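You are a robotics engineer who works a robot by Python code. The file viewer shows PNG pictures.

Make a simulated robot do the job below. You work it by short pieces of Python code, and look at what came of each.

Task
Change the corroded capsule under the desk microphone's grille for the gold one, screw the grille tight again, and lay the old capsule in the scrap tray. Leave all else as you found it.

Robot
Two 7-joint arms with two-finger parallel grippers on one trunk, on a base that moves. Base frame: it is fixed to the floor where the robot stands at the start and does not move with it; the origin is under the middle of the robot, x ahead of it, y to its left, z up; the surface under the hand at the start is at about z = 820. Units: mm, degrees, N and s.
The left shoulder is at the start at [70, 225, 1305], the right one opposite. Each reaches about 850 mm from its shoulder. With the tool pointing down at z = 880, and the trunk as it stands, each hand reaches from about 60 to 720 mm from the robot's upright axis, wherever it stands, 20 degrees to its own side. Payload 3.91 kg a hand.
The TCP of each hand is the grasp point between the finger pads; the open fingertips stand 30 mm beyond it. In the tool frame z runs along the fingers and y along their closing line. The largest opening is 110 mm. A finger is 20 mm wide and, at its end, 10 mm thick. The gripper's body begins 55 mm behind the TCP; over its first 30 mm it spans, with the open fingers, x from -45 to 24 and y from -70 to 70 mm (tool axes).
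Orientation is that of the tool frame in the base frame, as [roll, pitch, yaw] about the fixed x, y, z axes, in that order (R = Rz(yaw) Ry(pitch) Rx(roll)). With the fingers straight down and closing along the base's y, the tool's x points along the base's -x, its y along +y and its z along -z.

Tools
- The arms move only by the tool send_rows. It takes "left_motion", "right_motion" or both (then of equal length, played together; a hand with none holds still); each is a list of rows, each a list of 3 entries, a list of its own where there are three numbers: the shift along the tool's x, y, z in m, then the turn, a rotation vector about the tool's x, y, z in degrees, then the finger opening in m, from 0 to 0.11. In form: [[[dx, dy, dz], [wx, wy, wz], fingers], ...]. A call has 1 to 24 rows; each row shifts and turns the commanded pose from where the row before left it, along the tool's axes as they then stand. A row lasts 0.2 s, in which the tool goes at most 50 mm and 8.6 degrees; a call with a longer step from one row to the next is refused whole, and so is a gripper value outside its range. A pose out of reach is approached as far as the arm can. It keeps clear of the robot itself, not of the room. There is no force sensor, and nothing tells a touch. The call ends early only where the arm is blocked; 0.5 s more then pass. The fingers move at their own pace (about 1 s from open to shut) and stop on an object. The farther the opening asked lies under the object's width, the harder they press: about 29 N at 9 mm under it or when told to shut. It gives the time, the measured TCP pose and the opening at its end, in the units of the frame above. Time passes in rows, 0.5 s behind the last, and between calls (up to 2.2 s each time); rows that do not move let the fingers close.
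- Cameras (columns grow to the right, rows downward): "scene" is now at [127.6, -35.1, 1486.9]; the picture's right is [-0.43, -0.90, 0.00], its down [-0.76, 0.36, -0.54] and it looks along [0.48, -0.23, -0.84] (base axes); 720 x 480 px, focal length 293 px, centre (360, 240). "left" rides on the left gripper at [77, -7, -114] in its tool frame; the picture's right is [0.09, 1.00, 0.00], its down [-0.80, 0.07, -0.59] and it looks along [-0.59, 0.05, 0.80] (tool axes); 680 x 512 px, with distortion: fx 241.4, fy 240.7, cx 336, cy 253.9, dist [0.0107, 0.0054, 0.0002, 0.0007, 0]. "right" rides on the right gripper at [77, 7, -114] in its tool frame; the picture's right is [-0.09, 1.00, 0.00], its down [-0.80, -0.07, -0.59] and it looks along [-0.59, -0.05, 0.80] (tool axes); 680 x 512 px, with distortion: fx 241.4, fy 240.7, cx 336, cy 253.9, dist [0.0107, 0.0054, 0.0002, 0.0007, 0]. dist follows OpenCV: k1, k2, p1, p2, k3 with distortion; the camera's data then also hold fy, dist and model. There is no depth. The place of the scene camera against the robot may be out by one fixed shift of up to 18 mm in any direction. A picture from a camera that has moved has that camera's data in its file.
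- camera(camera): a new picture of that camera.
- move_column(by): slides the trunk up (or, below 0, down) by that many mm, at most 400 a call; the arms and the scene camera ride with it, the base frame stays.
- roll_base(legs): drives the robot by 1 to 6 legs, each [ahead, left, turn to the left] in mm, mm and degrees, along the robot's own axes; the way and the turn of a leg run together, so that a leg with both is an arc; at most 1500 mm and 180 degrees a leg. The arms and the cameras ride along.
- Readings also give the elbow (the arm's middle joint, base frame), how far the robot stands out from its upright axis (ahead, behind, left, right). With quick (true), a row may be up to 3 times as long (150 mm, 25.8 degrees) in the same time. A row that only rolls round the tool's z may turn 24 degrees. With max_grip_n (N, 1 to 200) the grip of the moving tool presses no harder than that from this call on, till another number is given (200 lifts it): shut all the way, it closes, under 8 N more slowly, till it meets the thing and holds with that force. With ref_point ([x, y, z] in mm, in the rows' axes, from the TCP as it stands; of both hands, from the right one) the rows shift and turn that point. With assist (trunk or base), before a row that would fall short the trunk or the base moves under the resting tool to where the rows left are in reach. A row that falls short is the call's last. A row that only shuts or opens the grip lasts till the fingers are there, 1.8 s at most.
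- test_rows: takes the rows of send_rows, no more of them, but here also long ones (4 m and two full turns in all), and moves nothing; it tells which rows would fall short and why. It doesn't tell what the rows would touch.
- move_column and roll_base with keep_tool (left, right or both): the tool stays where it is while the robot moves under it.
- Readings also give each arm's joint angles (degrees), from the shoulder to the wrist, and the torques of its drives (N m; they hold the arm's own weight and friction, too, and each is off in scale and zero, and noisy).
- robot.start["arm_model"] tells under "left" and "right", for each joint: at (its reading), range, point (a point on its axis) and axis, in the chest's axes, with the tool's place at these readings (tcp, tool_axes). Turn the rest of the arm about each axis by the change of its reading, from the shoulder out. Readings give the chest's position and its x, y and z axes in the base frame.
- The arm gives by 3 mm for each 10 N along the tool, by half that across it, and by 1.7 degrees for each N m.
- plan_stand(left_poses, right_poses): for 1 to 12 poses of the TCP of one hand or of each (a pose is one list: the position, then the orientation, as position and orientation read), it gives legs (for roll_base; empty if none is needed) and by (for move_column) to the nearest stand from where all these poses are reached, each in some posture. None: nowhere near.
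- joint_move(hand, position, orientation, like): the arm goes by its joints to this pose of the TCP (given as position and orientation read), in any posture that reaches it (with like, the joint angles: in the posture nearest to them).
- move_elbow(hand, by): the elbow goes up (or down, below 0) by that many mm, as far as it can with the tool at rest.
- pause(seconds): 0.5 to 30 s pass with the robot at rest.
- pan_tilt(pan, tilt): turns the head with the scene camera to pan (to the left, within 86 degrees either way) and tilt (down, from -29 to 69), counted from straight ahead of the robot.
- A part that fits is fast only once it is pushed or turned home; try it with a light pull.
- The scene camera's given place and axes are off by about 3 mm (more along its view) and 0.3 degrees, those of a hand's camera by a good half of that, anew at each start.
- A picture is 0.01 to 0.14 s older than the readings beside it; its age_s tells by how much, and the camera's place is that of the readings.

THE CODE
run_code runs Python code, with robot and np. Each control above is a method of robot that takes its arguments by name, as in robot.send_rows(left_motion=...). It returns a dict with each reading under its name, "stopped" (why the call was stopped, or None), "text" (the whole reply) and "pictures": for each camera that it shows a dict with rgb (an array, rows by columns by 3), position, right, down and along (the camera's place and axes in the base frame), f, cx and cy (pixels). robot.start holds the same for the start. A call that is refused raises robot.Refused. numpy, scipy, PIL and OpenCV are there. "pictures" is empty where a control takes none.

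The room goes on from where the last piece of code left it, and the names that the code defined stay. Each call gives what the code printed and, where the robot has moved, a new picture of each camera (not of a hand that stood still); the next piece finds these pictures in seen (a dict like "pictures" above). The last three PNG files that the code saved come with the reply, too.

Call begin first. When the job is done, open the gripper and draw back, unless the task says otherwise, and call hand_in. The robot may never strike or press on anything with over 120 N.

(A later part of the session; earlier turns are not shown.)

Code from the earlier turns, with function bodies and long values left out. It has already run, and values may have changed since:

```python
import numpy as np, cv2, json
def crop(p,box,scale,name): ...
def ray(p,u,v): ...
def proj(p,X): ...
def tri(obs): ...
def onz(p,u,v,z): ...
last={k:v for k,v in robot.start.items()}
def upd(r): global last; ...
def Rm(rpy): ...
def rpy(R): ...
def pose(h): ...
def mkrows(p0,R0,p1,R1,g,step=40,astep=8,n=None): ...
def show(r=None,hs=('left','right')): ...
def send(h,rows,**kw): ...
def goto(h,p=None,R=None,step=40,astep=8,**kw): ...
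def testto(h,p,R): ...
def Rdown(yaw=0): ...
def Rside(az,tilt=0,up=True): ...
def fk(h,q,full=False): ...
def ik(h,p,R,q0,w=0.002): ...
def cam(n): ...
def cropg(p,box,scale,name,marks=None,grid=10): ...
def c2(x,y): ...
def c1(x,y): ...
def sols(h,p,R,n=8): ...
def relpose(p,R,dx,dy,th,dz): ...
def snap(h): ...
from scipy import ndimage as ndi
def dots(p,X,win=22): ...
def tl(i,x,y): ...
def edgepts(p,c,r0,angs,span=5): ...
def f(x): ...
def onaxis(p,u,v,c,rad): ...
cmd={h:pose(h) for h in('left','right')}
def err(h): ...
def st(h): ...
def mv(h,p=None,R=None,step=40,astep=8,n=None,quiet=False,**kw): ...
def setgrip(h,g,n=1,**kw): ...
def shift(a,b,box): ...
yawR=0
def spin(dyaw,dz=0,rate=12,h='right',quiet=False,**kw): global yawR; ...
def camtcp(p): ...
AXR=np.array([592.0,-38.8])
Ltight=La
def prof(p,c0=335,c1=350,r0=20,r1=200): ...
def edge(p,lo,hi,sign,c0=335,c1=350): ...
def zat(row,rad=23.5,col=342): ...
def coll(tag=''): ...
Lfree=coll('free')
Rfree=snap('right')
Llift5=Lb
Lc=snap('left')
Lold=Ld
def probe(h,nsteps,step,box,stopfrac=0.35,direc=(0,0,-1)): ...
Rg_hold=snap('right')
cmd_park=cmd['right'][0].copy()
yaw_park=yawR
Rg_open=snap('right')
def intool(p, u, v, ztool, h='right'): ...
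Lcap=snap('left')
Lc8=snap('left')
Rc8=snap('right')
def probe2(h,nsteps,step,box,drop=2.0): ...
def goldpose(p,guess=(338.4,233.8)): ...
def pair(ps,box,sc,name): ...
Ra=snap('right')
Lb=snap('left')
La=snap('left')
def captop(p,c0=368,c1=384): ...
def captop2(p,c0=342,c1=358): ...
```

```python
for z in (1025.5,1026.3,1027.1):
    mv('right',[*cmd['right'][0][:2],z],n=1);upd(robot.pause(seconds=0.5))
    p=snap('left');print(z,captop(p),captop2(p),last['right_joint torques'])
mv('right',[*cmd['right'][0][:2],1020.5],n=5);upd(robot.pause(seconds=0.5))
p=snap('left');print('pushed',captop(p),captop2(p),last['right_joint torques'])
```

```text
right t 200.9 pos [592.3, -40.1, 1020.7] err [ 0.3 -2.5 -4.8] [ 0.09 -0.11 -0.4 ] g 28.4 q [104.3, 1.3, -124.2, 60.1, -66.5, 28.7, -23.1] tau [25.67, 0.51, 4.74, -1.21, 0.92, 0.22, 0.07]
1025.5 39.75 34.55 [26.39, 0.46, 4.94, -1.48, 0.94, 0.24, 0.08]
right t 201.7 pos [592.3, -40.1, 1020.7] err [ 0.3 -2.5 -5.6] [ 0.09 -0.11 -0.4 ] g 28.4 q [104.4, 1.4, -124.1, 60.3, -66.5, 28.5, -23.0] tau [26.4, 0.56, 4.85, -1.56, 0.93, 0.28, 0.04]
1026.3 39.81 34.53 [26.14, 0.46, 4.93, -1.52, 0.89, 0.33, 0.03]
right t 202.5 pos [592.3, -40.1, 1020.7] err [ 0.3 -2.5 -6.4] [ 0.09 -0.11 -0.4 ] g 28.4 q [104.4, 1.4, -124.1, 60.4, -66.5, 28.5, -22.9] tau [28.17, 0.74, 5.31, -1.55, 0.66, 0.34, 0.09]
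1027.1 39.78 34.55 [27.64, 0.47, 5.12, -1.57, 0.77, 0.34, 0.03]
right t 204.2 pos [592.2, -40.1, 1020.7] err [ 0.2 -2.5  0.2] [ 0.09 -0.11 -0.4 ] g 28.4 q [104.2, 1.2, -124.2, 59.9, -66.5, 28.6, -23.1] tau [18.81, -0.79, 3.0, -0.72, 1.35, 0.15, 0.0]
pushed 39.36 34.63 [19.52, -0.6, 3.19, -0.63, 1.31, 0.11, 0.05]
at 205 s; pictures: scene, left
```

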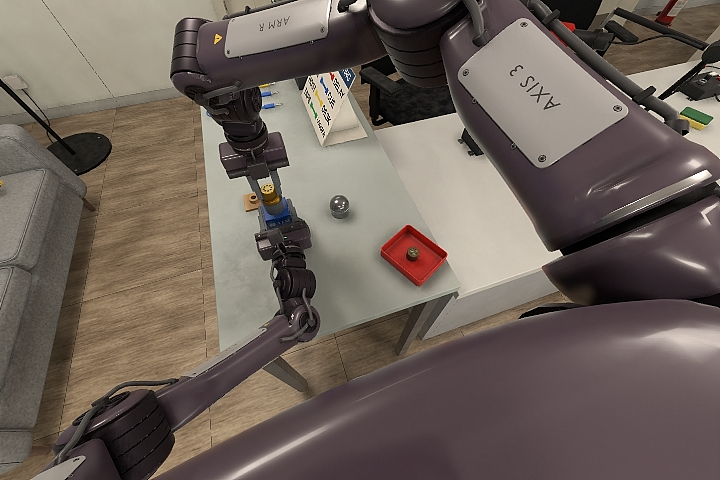

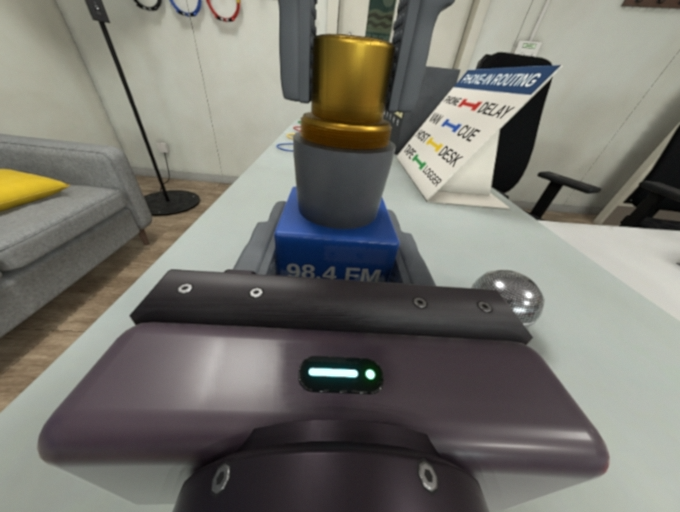

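```python
mv('right',[*cmd['right'][0][:2],1024.5],n=2)
setgrip('right',0.05)
mv('right',[*cmd['right'][0][:2],1080],step=15)
La=snap('left');print(captop(La),captop2(La));Lgold=La
pair((Lold,La),(280,10,420,160),5,'a.png')
setgrip('right',0.075)
mv('right',[610,-200,1085],step=40)
spin(yaw_park-yawR,rate=15)
mv('right',cmd_park+[0,0,70],step=35)
mv('right',cmd_park+[0,0,1.0],step=14)
Ra=snap('right')
pair((Rg_open,Ra),(260,140,420,290),5,'b.png')
print(shift(Rg_open,Ra,(300,200,380,278)))
```

```text
right t 205.3 pos [592.3, -40.1, 1020.7] err [ 0.3 -2.5 -3.8] [ 0.09 -0.11 -0.4 ] g 28.4 q [104.3, 1.3, -124.1, 60.0, -66.6, 28.6, -23.1] tau [24.5, 0.36, 4.42, -1.11, 1.03, 0.12, 0.11]
right t 206.3 pos [593.4, -39.5, 1019.7] err [ 1.4 -1.9 -4.8] [ 0.09 -0.11 -0.4 ] g 49.5 q [104.2, 1.2, -124.1, 60.1, -66.6, 28.5, -23.0] tau [26.92, 2.02, 3.92, -1.88, 0.12, -0.01, 0.03]
right t 207.5 pos [591.9, -39.1, 1075.4] err [-0.1 -1.5 -4.6] [ 0.09 -0.11 -0.4 ] g 49.5 q [110.0, 1.7, -122.3, 61.1, -71.2, 32.2, -24.5] tau [25.76, 1.95, 3.75, -2.42, 0.09, 0.05, -0.02]
39.06 36.79
right t 208.5 pos [591.6, -38.7, 1075.7] err [-0.4 -1.1 -4.3] [ 0.09 -0.11 -0.4 ] g 74.4 q [110.0, 1.6, -122.2, 61.1, -71.3, 32.3, -24.5] tau [26.11, 2.17, 3.76, -2.3, 0.18, -0.02, 0.03]
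right t 210.1 pos [610.4, -202.4, 1080.4] err [ 0.4 -2.4 -4.6] [ 0.09 -0.11 -0.3 ] g 74.4 q [113.6, 20.5, -129.3, 67.6, -69.4, 31.6, -38.4] tau [27.07, 0.04, 3.98, -2.1, 0.09, -0.08, 0.1]
right t 211.6 pos [610.3, -202.8, 1080.5] err [ 0.3 -2.8 -4.5] [ 0.13 -0.18 -0.3 ] g 74.4 q [110.3, 22.2, -122.5, 65.8, -74.8, 26.8, 33.2] tau [26.97, 0.12, 4.57, -1.6, 0.23, -0.1, 0.01]
right t 213.0 pos [608.1, -199.7, 921.7] err [-1.9  0.3 -5. ] [ 0.02 -0.1  -0.2 ] g 74.4 q [92.0, 19.2, -123.7, 57.3, -61.8, 18.6, 33.5] tau [27.83, 0.68, 4.01, -0.94, 0.25, -0.09, 0.07]
right t 214.4 pos [609.4, -202.4, 851.9] err [-0.6 -2.4 -5.8] [ 0.03 -0.2  -0.2 ] g 74.4 q [83.2, 14.1, -126.3, 46.6, -55.8, 19.4, 32.0] tau [27.85, 1.01, 3.29, -1.03, 0.29, -0.11, 0.09]
(array([-0.71, -3.1 ], dtype=float32), 0.994)
at 214 s; pictures: scene, right, left, a.png, b.png
```

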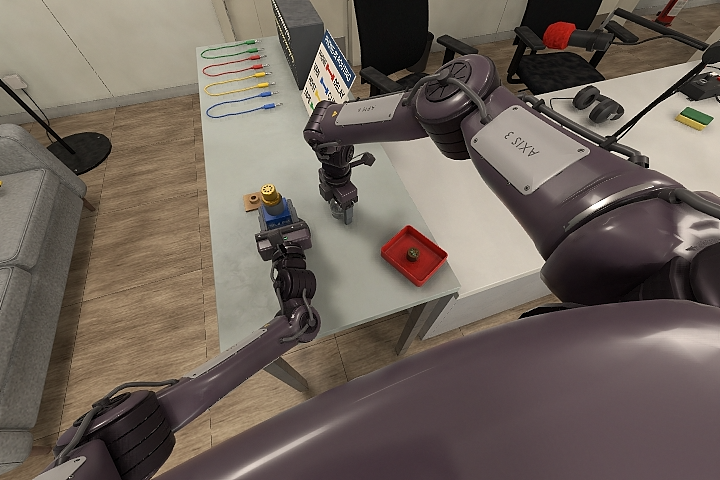

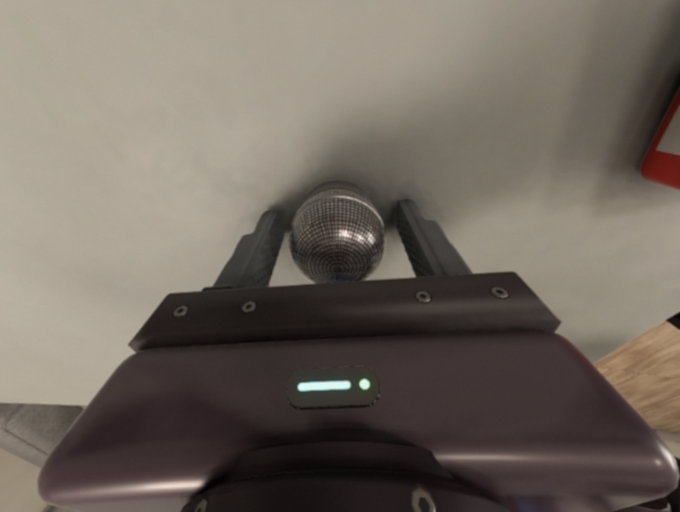

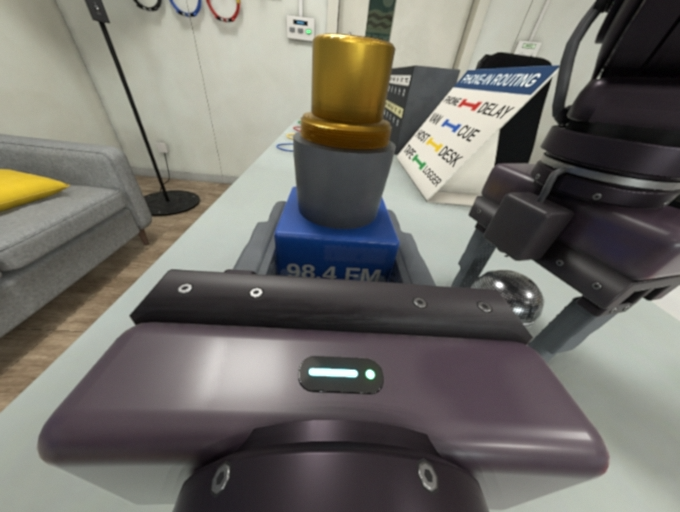

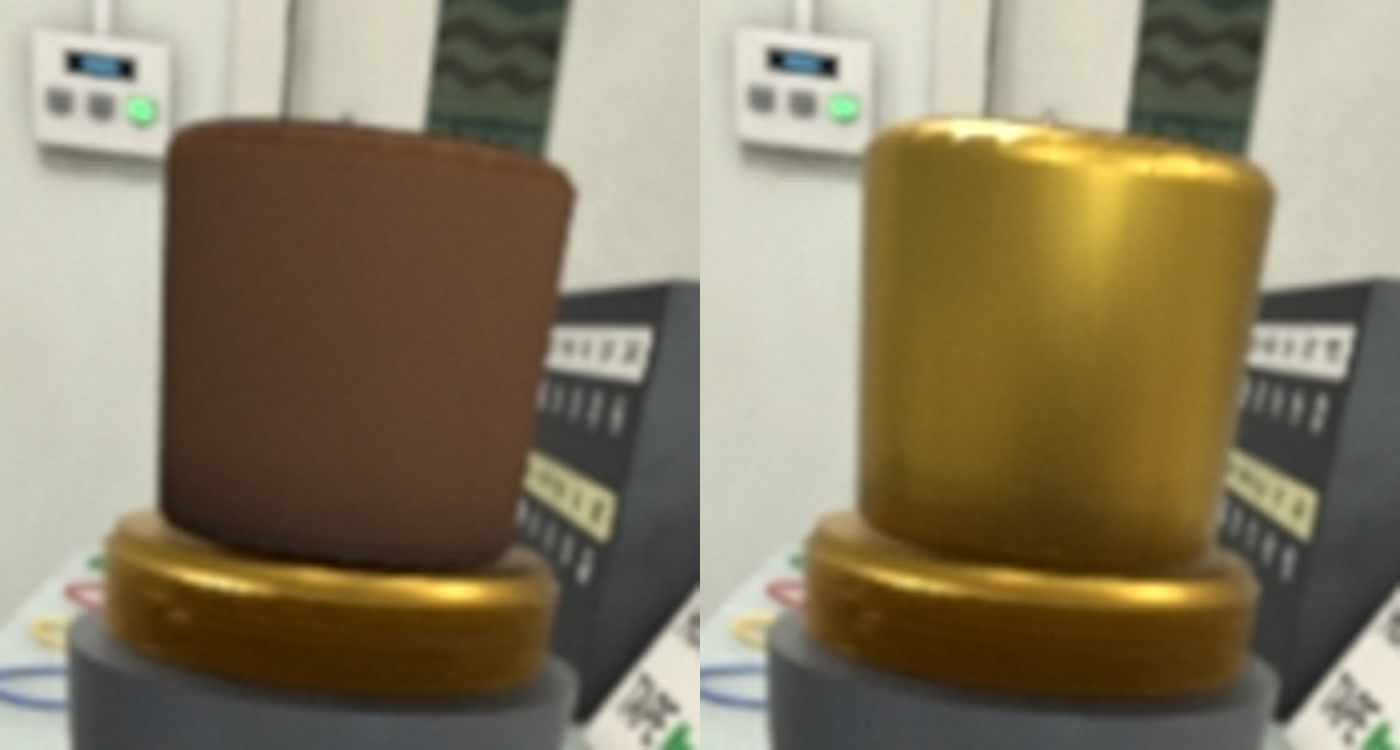

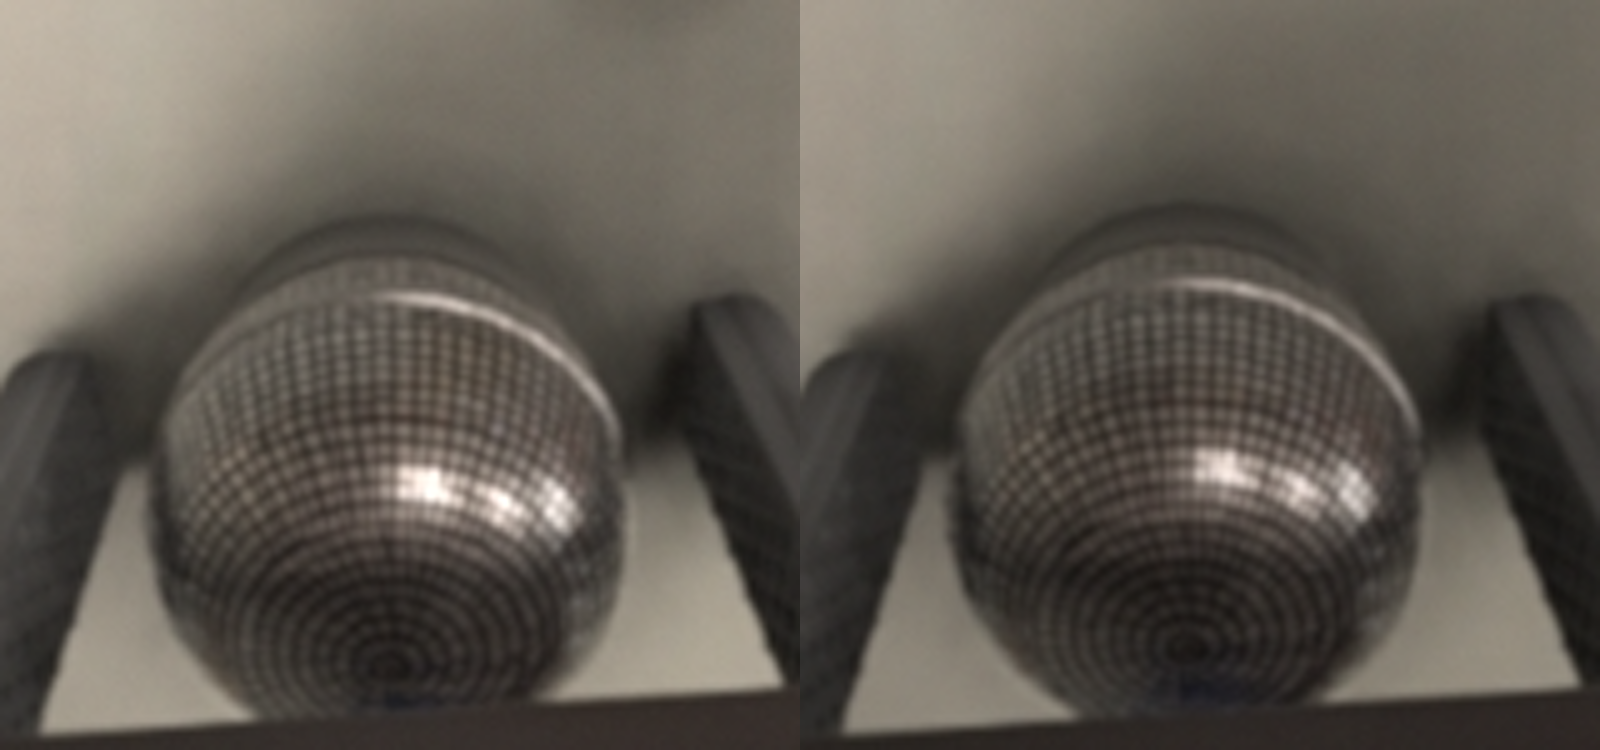

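```python
setgrip('right',0.0)
Ra=snap('right');print('in hand',shift(Rg_hold,Ra,(300,200,380,278)))
mv('right',cmd['right'][0]+[0,0,30],step=10)
mv('right',[610,-200,1085],step=40)
spin(189-yawR,rate=15)
mv('right',[*(AXR+[0,0.8]),1080],step=35)
mv('right',[*(AXR+[0,0.8]),1052],step=10)
Rb=snap('right');La=snap('left')
pair((Rfree,Rb),(260,120,420,290),5,'b.png')
pair((Lc,La),(260,0,450,170),4,'a.png')
```

```text
right t 215.7 pos [610.7, -201.2, 851.7] err [ 0.7 -1.2 -6. ] [ 0.11 -0.08 -0.2 ] g 51.0 q [83.1, 14.2, -126.3, 46.6, -55.8, 19.6, 31.8] tau [26.86, 0.26, 2.85, -1.44, 0.07, 0.0, 0.02]
in hand (array([-0.08, -0.67], dtype=float32), 0.998)
right t 216.7 pos [610.6, -201.3, 880.8] err [ 0.6 -1.3 -6.9] [ 0.1   0.02 -0.2 ] g 51.0 q [86.9, 16.5, -124.8, 51.4, -58.7, 18.8, 32.3] tau [28.25, 0.95, 3.34, -0.93, 0.02, -0.08, -0.03]
right t 218.2 pos [610.7, -202.5, 1080.5] err [ 0.7 -2.5 -4.5] [ 0.03 -0.2  -0.2 ] g 51.0 q [110.1, 22.1, -122.0, 65.2, -75.4, 26.7, 32.6] tau [27.02, -0.62, 4.47, -1.92, 0.06, 0.07, 0.0]
right t 219.9 pos [610.1, -201.9, 1078.0] err [ 0.1 -1.9 -7. ] [ 0.21 -0.07 -0.4 ] g 51.0 q [114.6, 20.0, -131.0, 68.1, -68.1, 32.9, -52.4] tau [27.35, -0.56, 4.16, -2.75, 0.17, 0.0, 0.08]
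right t 221.6 pos [591.0, -39.0, 1075.9] err [-1.  -1.  -4.1] [ 0.1   0.02 -0.1 ] g 51.0 q [110.2, 1.6, -122.7, 61.2, -70.8, 32.6, -39.4] tau [26.28, 2.38, 3.98, -2.23, 0.34, 0.02, -0.03]
right t 222.6 pos [592.2, -39.2, 1047.2] err [ 0.2 -1.2 -4.8] [ 0.   0.  -0.1] g 51.0 q [107.1, 1.5, -123.3, 60.7, -68.7, 30.4, -38.8] tau [27.38, 2.47, 4.02, -2.2, 0.24, -0.09, 0.09]
at 223 s; pictures: scene, right, left, b.png, a.png
```

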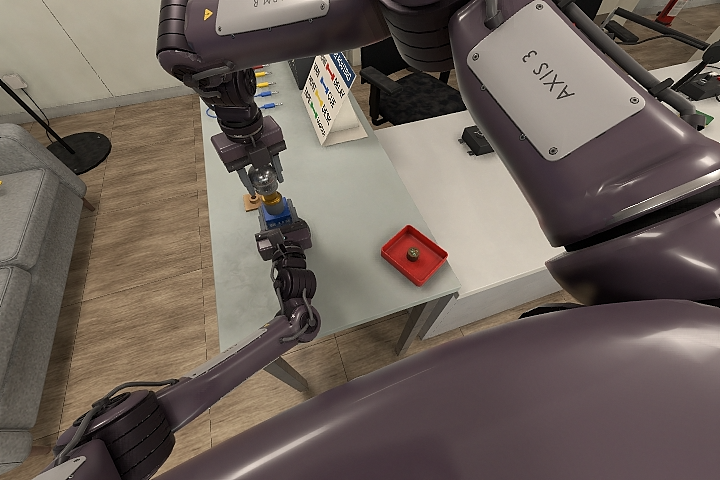

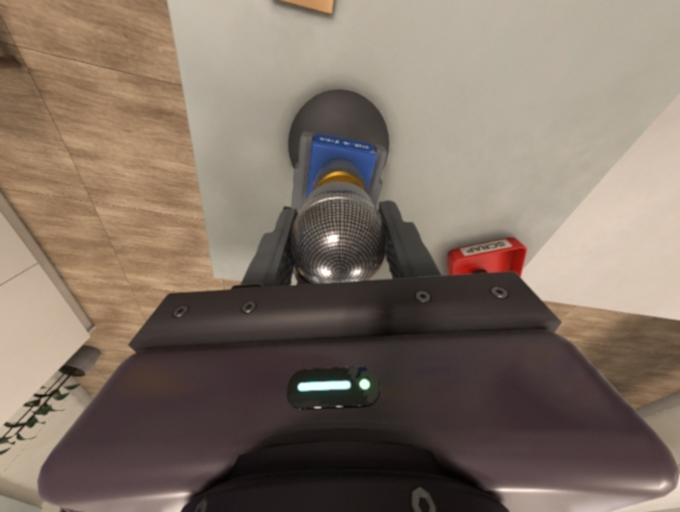

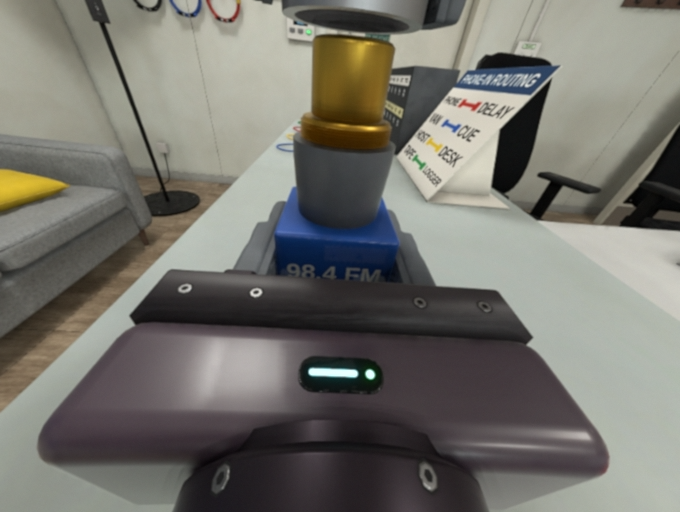

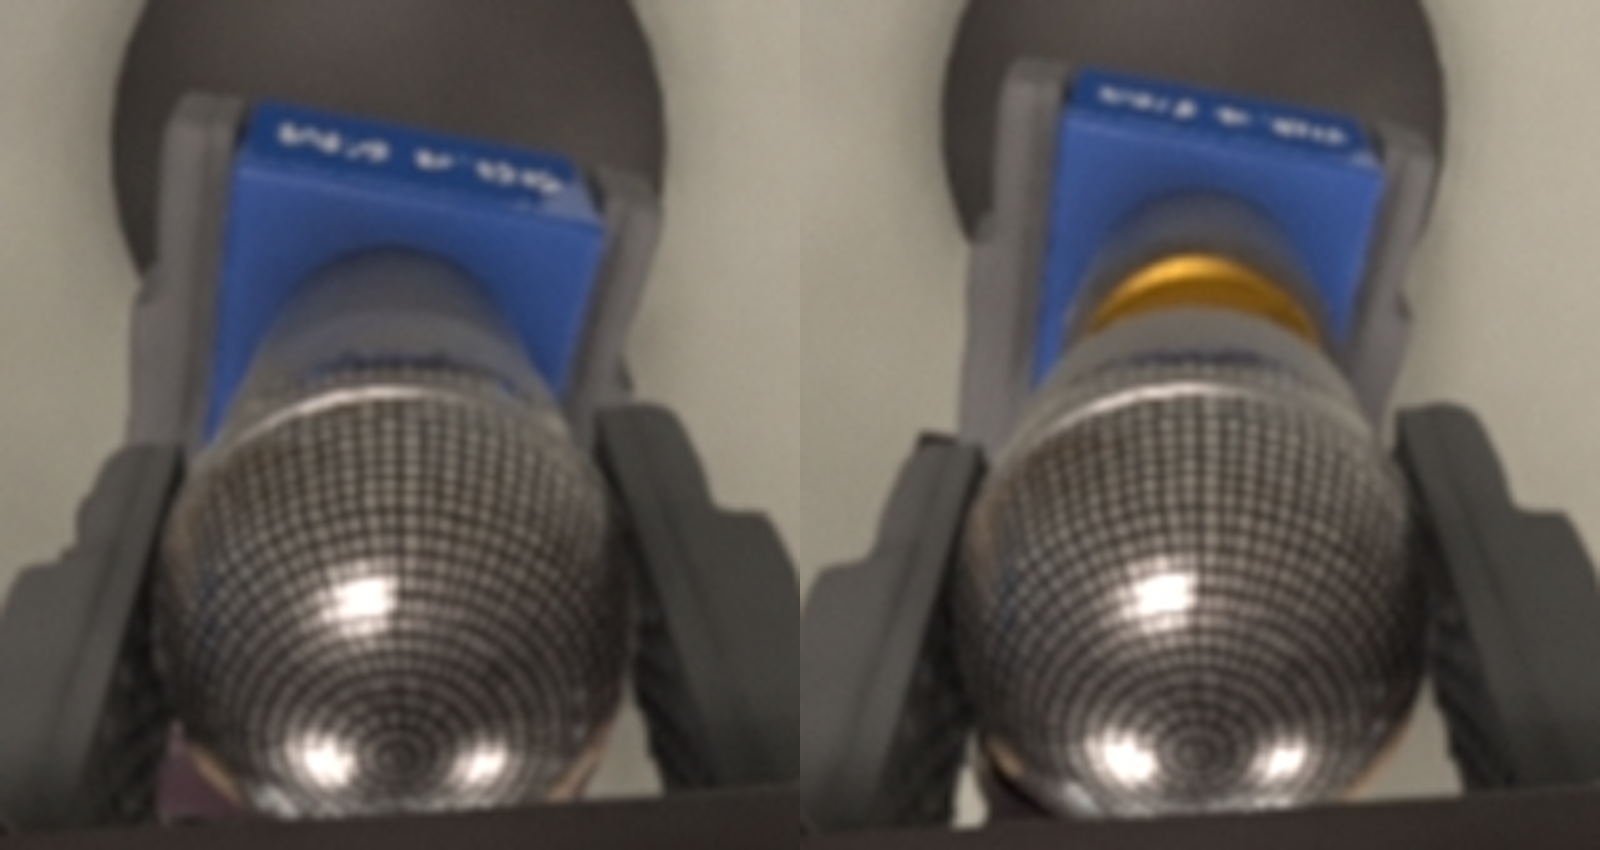

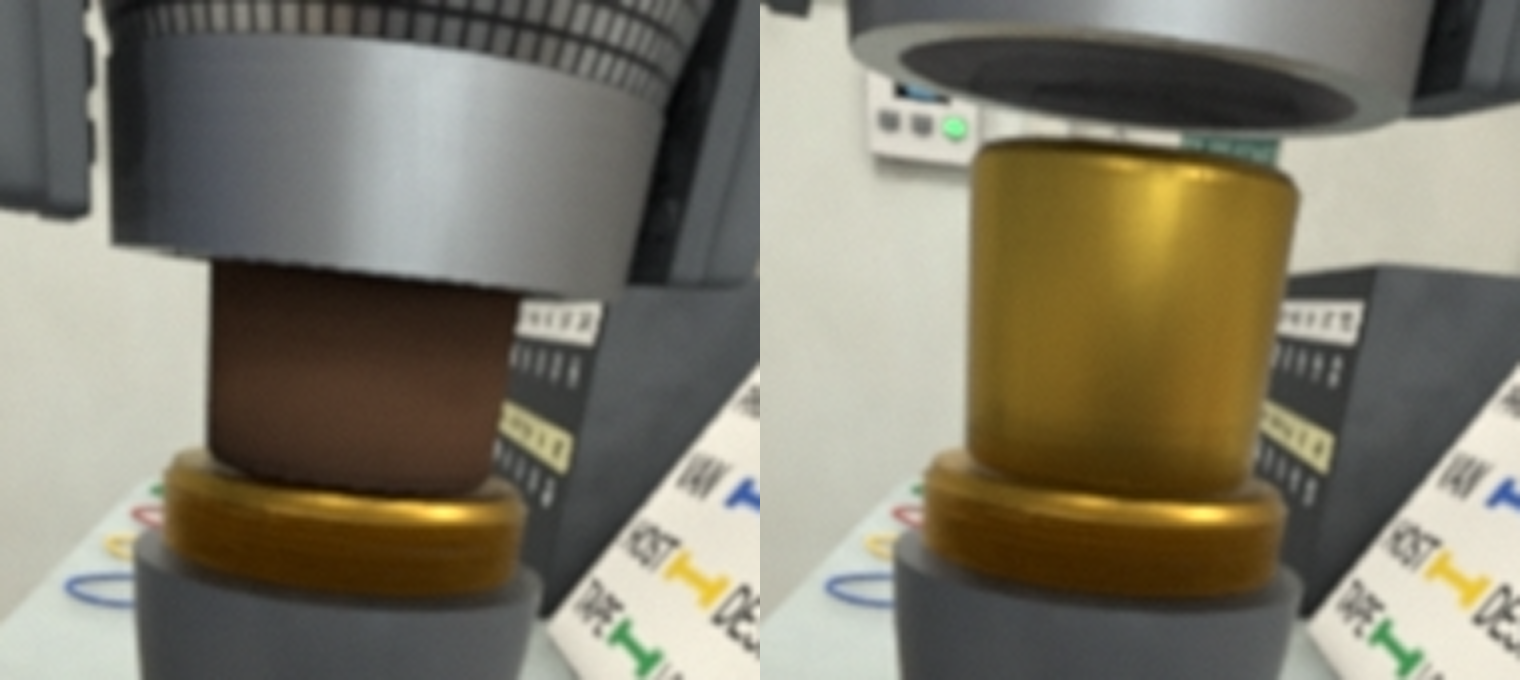

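```python
mv('right',[*(AXR+[0,0.1]),1025],step=6)
Rb=snap('right');La=coll('now')
pair((Llift5,La),(260,20,450,190),4,'a.png')
pair((Rfree,Rb),(260,120,420,290),5,'b.png')
print(shift(Rfree,Rb,(298,135,382,172)))
```

```text
right t 223.9 pos [593.1, -39.3, 1020.8] err [ 1.1 -0.6 -4.2] [ 0.1   0.02 -0.1 ] g 51.0 q [104.2, 1.3, -124.0, 59.9, -66.8, 28.5, -38.5] tau [27.47, 2.04, 3.97, -1.92, 0.25, -0.11, 0.09]
now collar edge row 120.21 z 986.7
(array([ 0.79, -1.28], dtype=float32), 0.95)
at 224 s; pictures: scene, right, a.png, b.png
```

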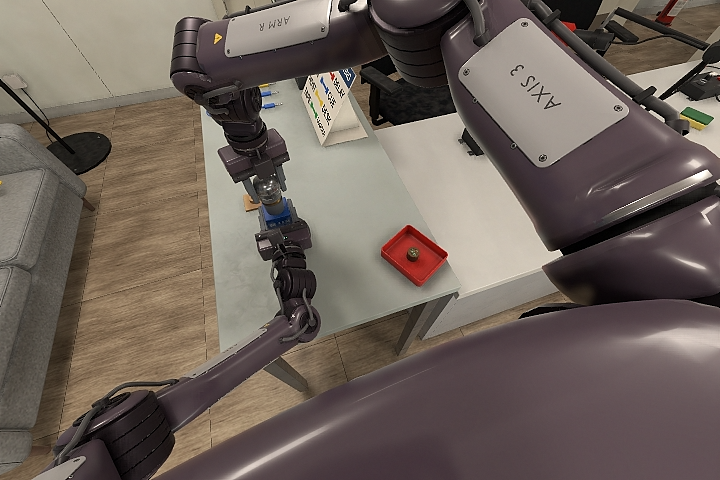

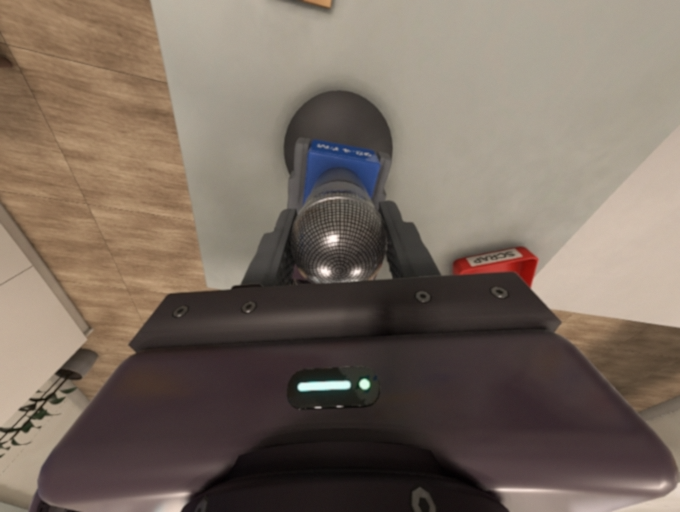

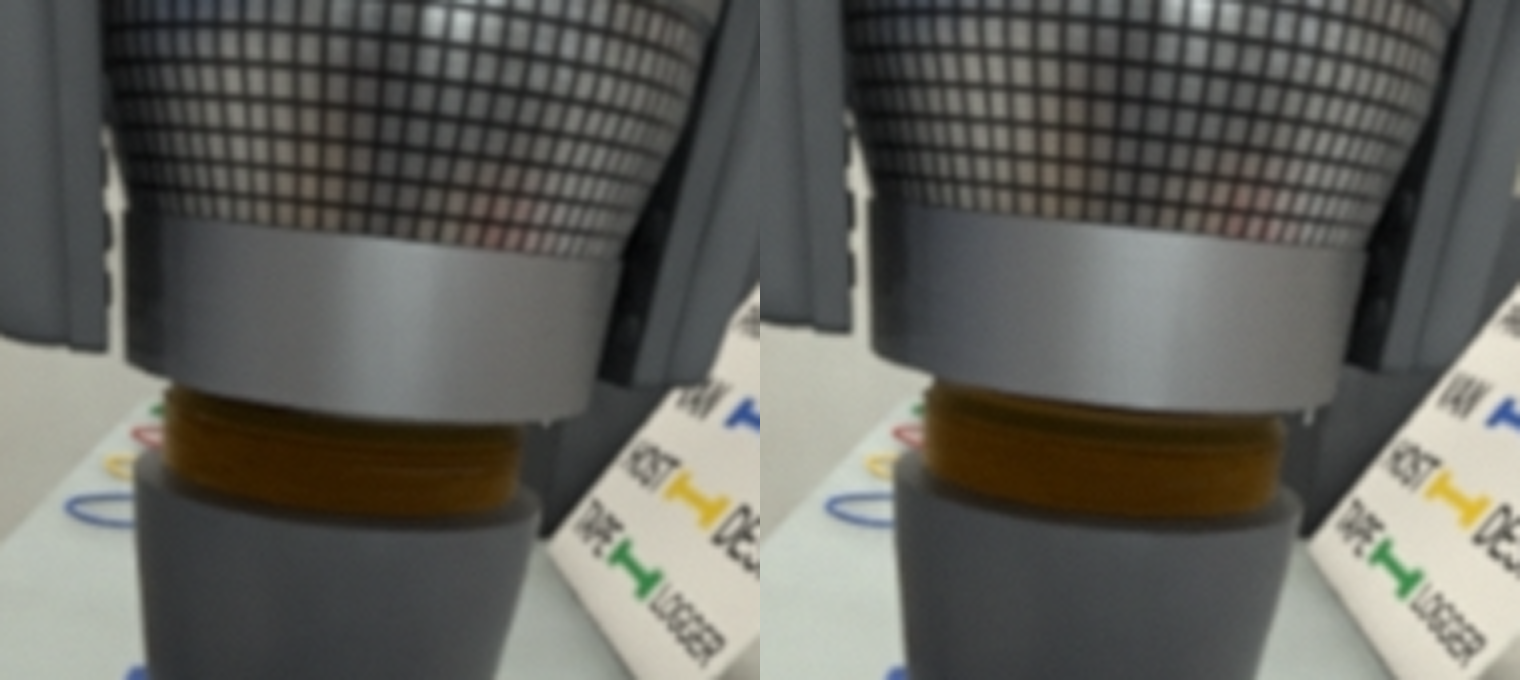

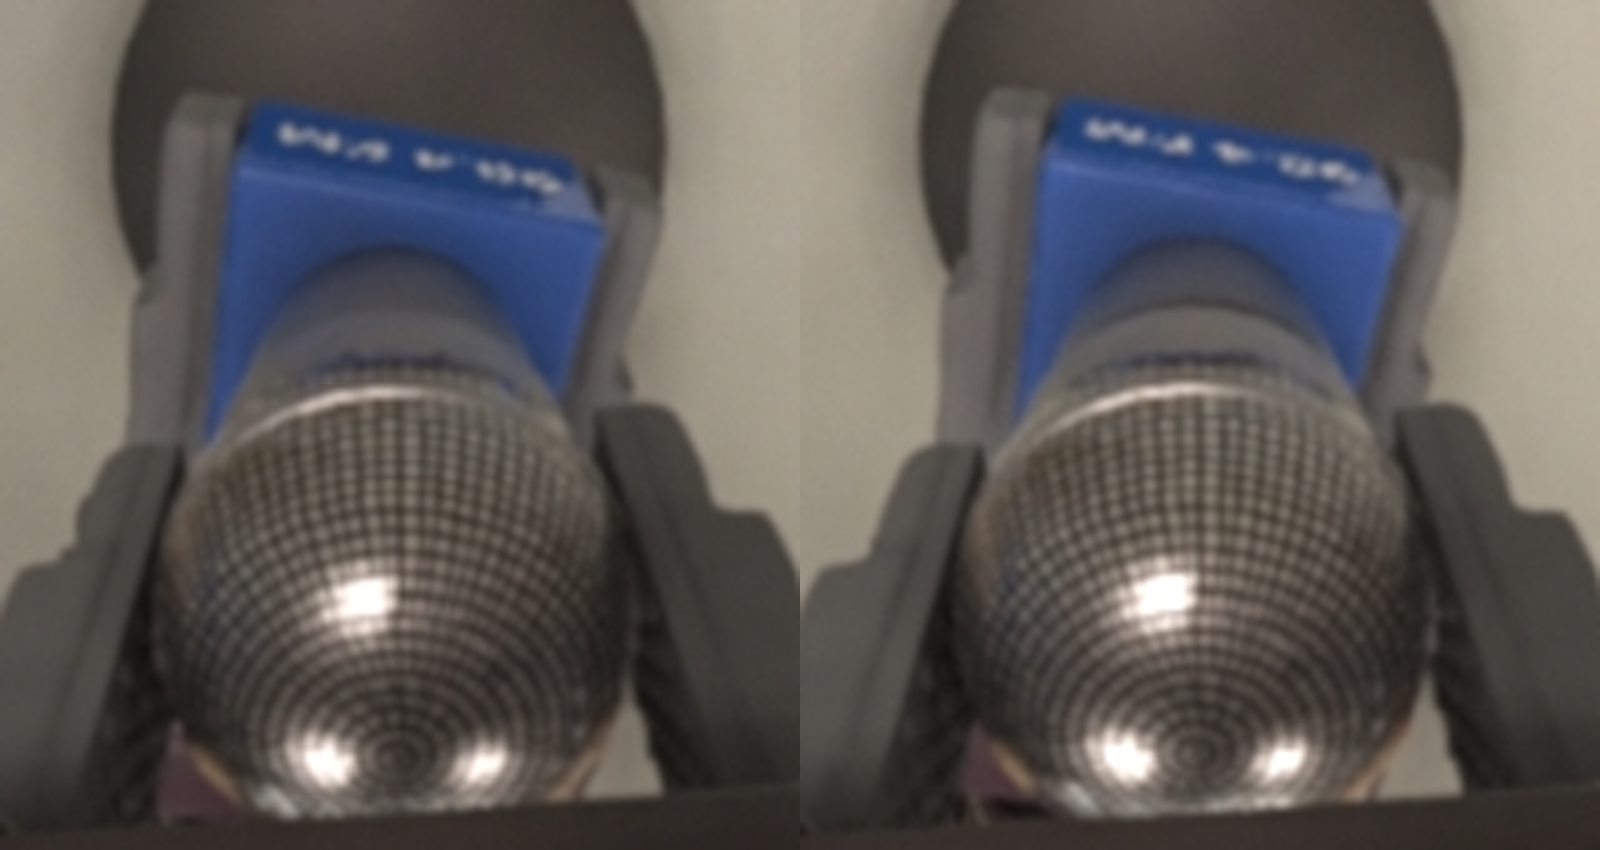

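```python
for z in (1022,1019.5,1018,1017):
    mv('right',[*(AXR+[0,-0.1]),z],n=2);upd(robot.pause(seconds=0.5))
    La=coll(z);print(last['right_joint torques'])
pair((Lfree,La),(260,20,450,190),4,'a.png')
```

```text
right t 224.6 pos [593.4, -39.9, 1016.0] err [ 1.4 -1.  -6. ] [ 0.1   0.02 -0.1 ] g 51.0 q [103.8, 1.3, -124.0, 59.9, -66.5, 28.2, -38.4] tau [27.12, 1.82, 3.97, -1.82, 0.29, -0.1, 0.08]
1022 collar edge row 132.21 z 983.2
[27.46, 1.92, 3.83, -2.02, 0.18, -0.02, 0.05]
right t 225.7 pos [593.5, -38.3, 1014.8] err [ 1.5  0.6 -4.7] [ 0.1   0.02 -0.1 ] g 51.2 q [103.5, 1.2, -124.1, 59.7, -66.4, 28.2, -38.5] tau [27.16, 1.39, 4.03, -2.45, 0.34, -0.02, 0.01]
1019.5 collar edge row 136.51 z 981.9
[27.37, 1.17, 4.0, -2.26, 0.42, -0.09, 0.04]
right t 226.8 pos [591.8, -40.4, 1012.7] err [-0.2 -1.5 -5.3] [ 0.   0.  -0.1] g 51.4 q [103.4, 1.2, -124.1, 59.9, -66.3, 27.9, -38.3] tau [27.18, 2.71, 4.69, -2.33, 1.43, -0.48, 0.01]
1018 collar edge row 143.1 z 979.8
[28.03, 1.71, 4.31, -2.62, 0.99, -0.22, -0.01]
right t 227.8 pos [591.8, -40.4, 1012.7] err [-0.2 -1.5 -4.3] [ 0.   0.  -0.1] g 51.3 q [103.4, 1.3, -124.1, 59.9, -66.2, 27.9, -38.4] tau [25.86, 1.9, 3.85, -2.0, 0.63, -0.31, 0.02]
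1017 collar edge row 143.03 z 979.8
[26.12, 1.76, 3.6, -2.33, 0.57, -0.29, 0.0]
at 228 s; pictures: scene, right, left, a.png
```

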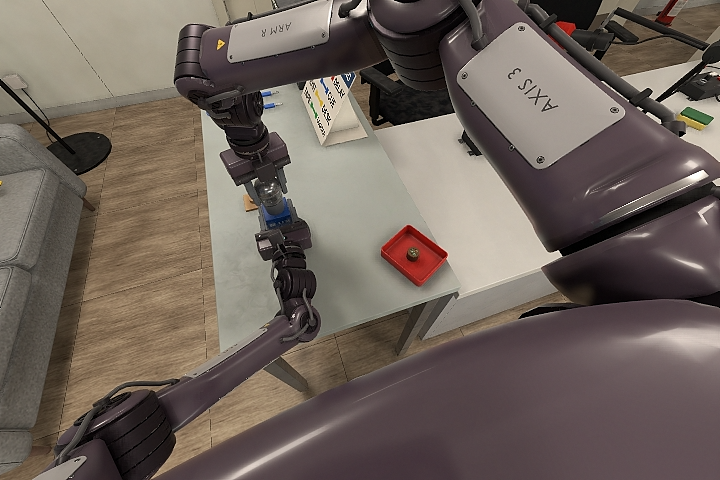

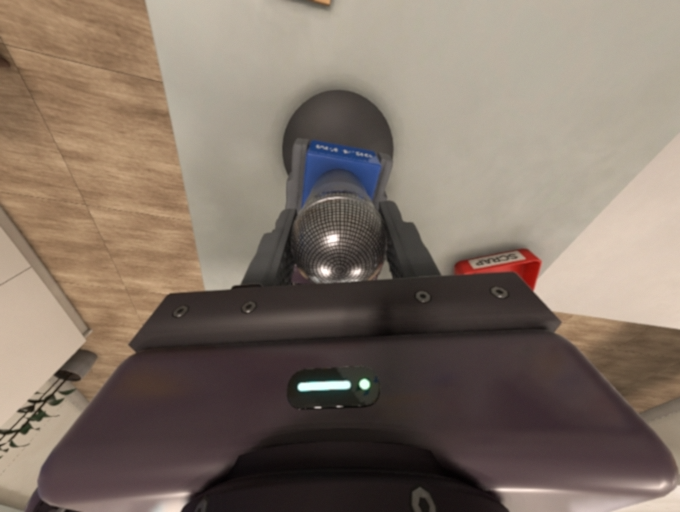

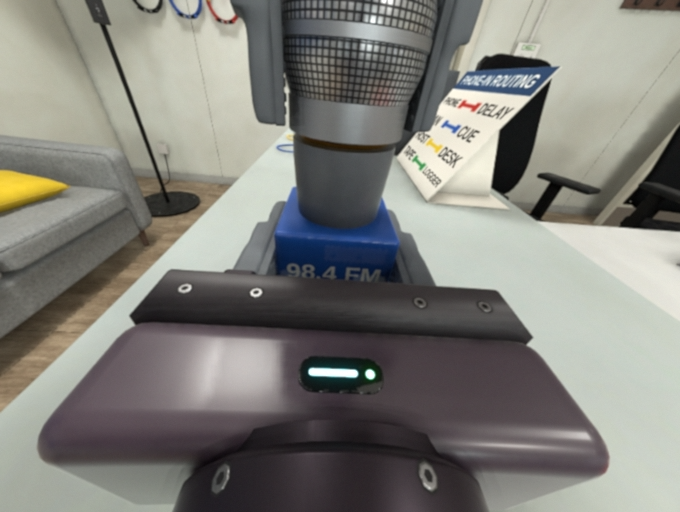

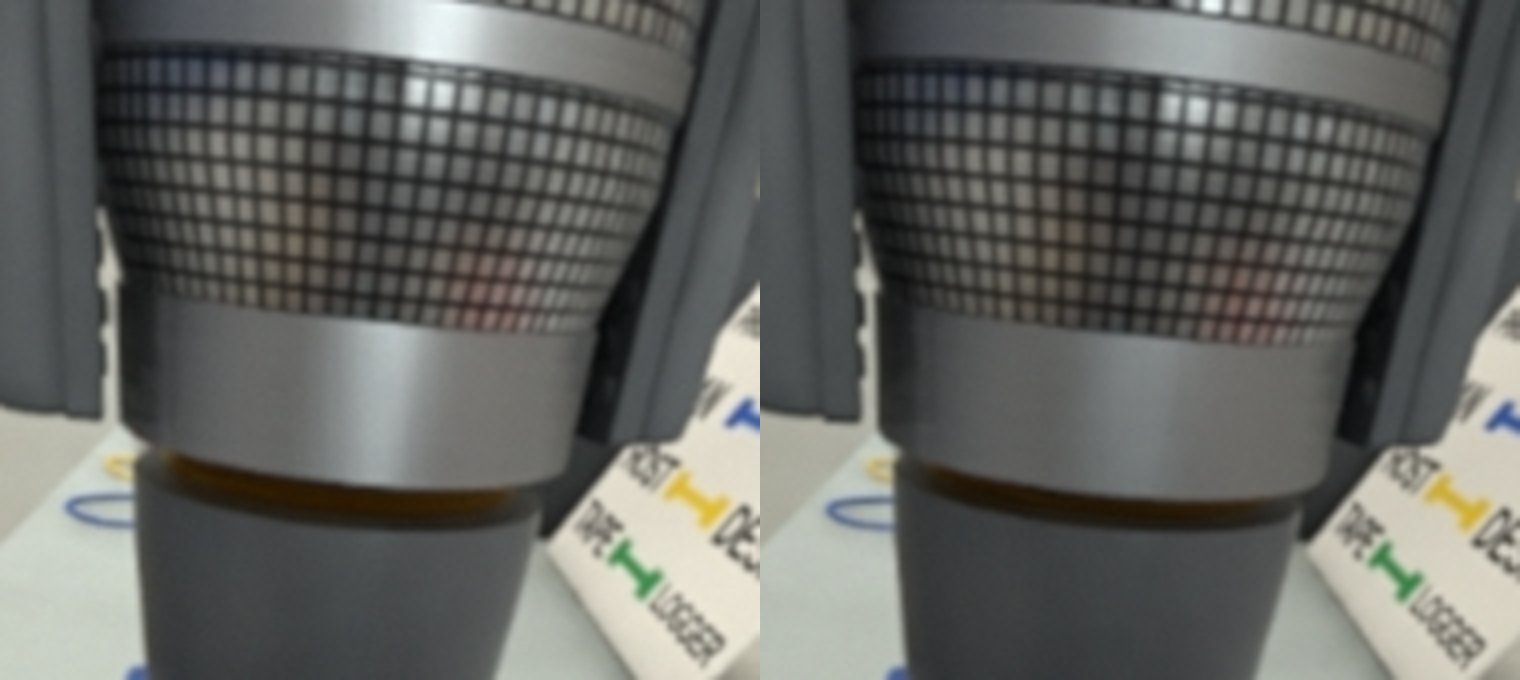

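```python
back=0
for d in (30,30,90,60):
    spin(-d,dz=-d/360,rate=8);back+=d
    La=coll((back,yawR))
st('left')
pair((Ltight,La),(260,20,450,190),4,'a.png')
```

```text
right t 229.5 pos [591.8, -40.4, 1012.6] err [-0.2 -1.5 -4.3] [-0.04 -0.09 -0.3 ] g 51.3 q [100.0, 2.4, -117.4, 57.3, -72.0, 22.5, -12.6] tau [25.34, 1.77, 3.9, -1.76, 0.43, -0.27, 0.12]
(30, 159) collar edge row 143.2 z 979.8
right t 230.6 pos [591.8, -40.4, 1012.5] err [-0.2 -1.5 -4.3] [ 0.  -0.  -0.4] g 51.3 q [98.8, 2.8, -115.4, 56.6, -73.4, 20.7, 16.3] tau [25.74, 2.19, 3.86, -1.08, 0.64, -0.23, 0.1]
(60, 129) collar edge row 143.49 z 979.7
right t 233.4 pos [591.9, -40.4, 1012.3] err [-0.1 -1.5 -4.3] [ 0.06 -0.08 -0.6 ] g 51.3 q [98.7, 2.7, -115.5, 56.4, -73.3, 20.8, 106.4] tau [25.59, 1.35, 3.69, -1.35, 0.43, -0.17, 0.06]
(150, 39) collar edge row 144.63 z 979.3
right t 235.3 pos [592.0, -40.5, 1013.2] err [ 0.  -1.6 -3.2] [-0.04 -0.09 -0.2 ] g 51.3 q [95.5, 3.4, -109.1, 54.1, -77.7, 15.1, 162.8] tau [27.4, 2.11, 4.38, -1.08, 0.43, -0.31, 0.04]
(210, -21) collar edge row 145.03 z 979.2
left t 235.3 pos [591.9, -39.2, 923.3] err [-0.4  1.2  0.3] [ 0.  -0.1  0.1] g 56.0 q [32.3, 3.8, -88.9, 58.3, 64.5, -21.0, -138.4] tau [13.79, -7.18, 5.75, 7.49, 1.05, 1.29, -0.1]
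at 235 s; pictures: scene, right, a.png
```

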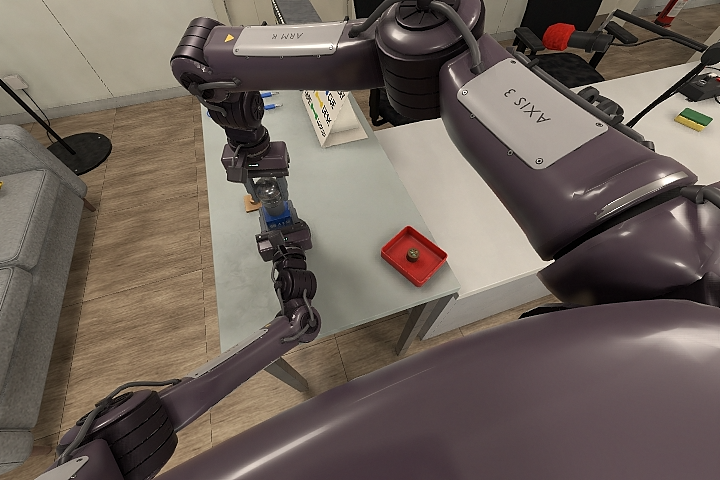

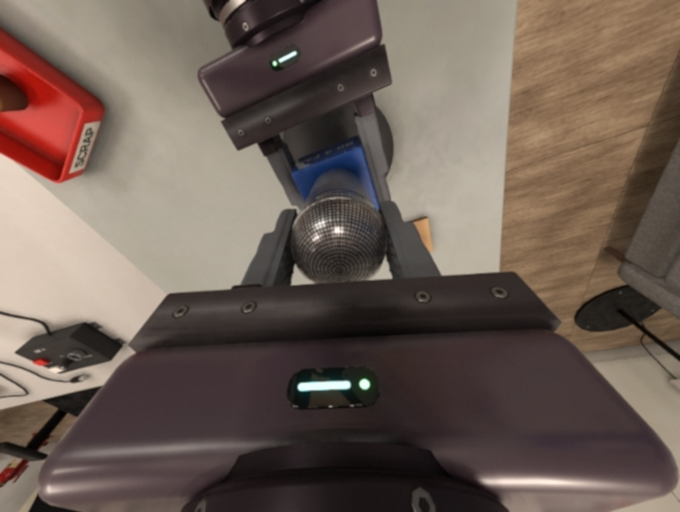

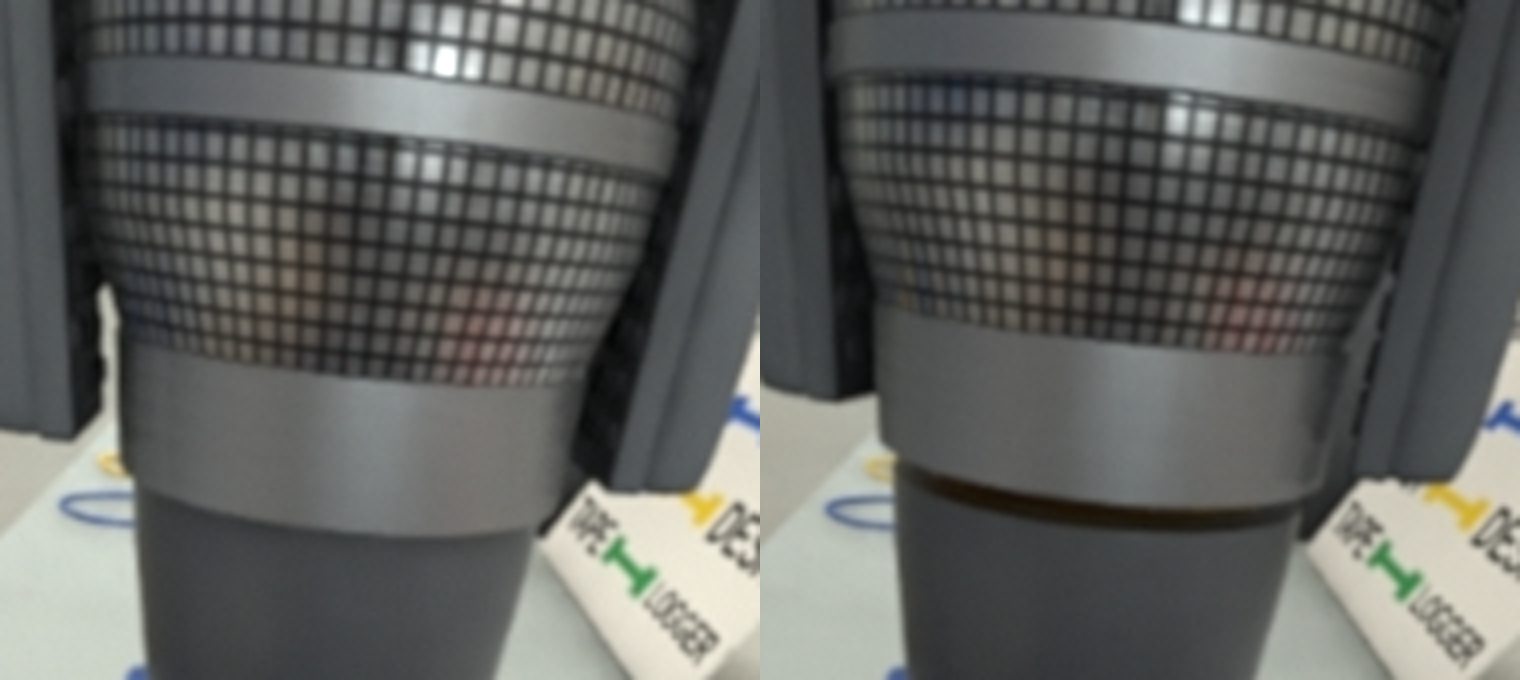

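```python
for k in range(2):
    setgrip('right',0.072)
    spin(330,dz=0.5 if k==0 else 0,rate=22)
    setgrip('right',0.0)
    for d in (150,180):
        spin(-d,dz=-d/360,rate=10);back+=d
        La=coll((back,yawR))
st('left')
pair((Ltight,La),(260,20,450,190),4,'a.png')
```

```text
right t 236.1 pos [592.2, -39.8, 1011.0] err [ 0.2 -0.9 -5.4] [-0.09  0.04 -0.2 ] g 72.4 q [95.4, 3.3, -109.1, 53.8, -77.6, 15.1, 162.7] tau [27.38, 1.37, 4.47, -0.39, 0.13, -0.06, 0.07]
right t 239.4 pos [593.0, -40.2, 1013.2] err [ 1.  -1.3 -3.7] [ 0.24 -0.45  0.  ] g 72.4 q [108.2, -0.6, -133.4, 64.2, -56.1, 34.0, -150.6] tau [26.79, 2.02, 2.96, -2.55, 0.28, -0.08, 0.02]
right t 240.7 pos [591.9, -41.1, 1012.8] err [-0.1 -2.2 -4.1] [ 0.25 -0.31 -0.  ] g 51.2 q [108.1, -0.7, -133.5, 63.9, -56.1, 34.2, -150.6] tau [26.89, 2.12, 3.32, -3.03, 0.26, -0.07, 0.0]
right t 244.1 pos [593.0, -40.3, 1010.9] err [ 1.  -1.4 -5.6] [-0.35 -0.08 -0.5 ] g 51.2 q [99.0, 2.4, -115.8, 56.3, -73.4, 21.1, -13.5] tau [28.64, 2.69, 4.42, -2.27, 0.89, -0.62, 0.07]
(360, 159) collar edge row 146.46 z 978.7
right t 248.1 pos [592.1, -39.9, 1011.5] err [ 0.1 -1.  -4.5] [ 0.09 -0.04 -0.5 ] g 51.2 q [95.6, 3.7, -108.5, 54.2, -78.0, 14.9, 162.8] tau [30.75, 1.49, 5.4, -1.35, 0.88, -0.41, 0.07]
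(540, -21) collar edge row 147.88 z 978.3
right t 249.0 pos [593.9, -39.3, 1014.3] err [ 1.9 -0.4 -1.7] [ 0.09 -0.04  0.  ] g 72.1 q [95.8, 3.6, -108.5, 54.3, -78.1, 15.0, 162.5] tau [26.45, 0.32, 4.11, -0.6, 0.11, 0.04, -0.03]
right t 252.5 pos [593.9, -39.8, 1014.1] err [ 1.9 -0.9 -1.9] [ 0.13 -0.16 -0.2 ] g 72.1 q [108.8, -1.3, -135.3, 64.3, -54.1, 35.3, -149.0] tau [26.27, 1.49, 2.96, -3.13, 0.11, 0.03, -0.04]
right t 254.0 pos [593.0, -40.7, 1011.5] err [ 1.  -1.8 -4.5] [ 0.13 -0.16  0.1 ] g 51.3 q [108.7, -1.6, -135.5, 64.1, -54.1, 35.6, -149.2] tau [27.16, 2.09, 3.27, -3.46, 0.39, -0.14, 0.02]
right t 257.4 pos [593.0, -40.7, 1011.1] err [ 1.  -1.8 -4.5] [-0.04 -0.09 -0.4 ] g 51.3 q [99.2, 2.6, -116.4, 56.8, -72.7, 21.5, -13.1] tau [27.44, 2.26, 4.58, -1.73, 0.84, -0.27, 0.08]
(690, 159) collar edge row 149.03 z 977.9
right t 261.3 pos [591.7, -39.5, 1011.1] err [-0.3 -0.6 -4. ] [ 0.09 -0.04 -0.5 ] g 51.3 q [95.5, 3.5, -108.9, 54.1, -77.7, 15.1, 162.9] tau [30.65, 1.75, 5.16, -1.8, 0.72, -0.41, 0.1]
(870, -21) collar edge row 150.01 z 977.6
left t 261.3 pos [592.0, -38.9, 923.2] err [-0.3  1.5  0.2] [ 0.01 -0.1   0.  ] g 56.3 q [32.6, 4.2, -89.1, 59.2, 64.5, -21.5, -138.6] tau [13.96, -8.77, 5.19, 6.79, 1.19, 1.36, -0.09]
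at 261 s; pictures: scene, left, a.png
```

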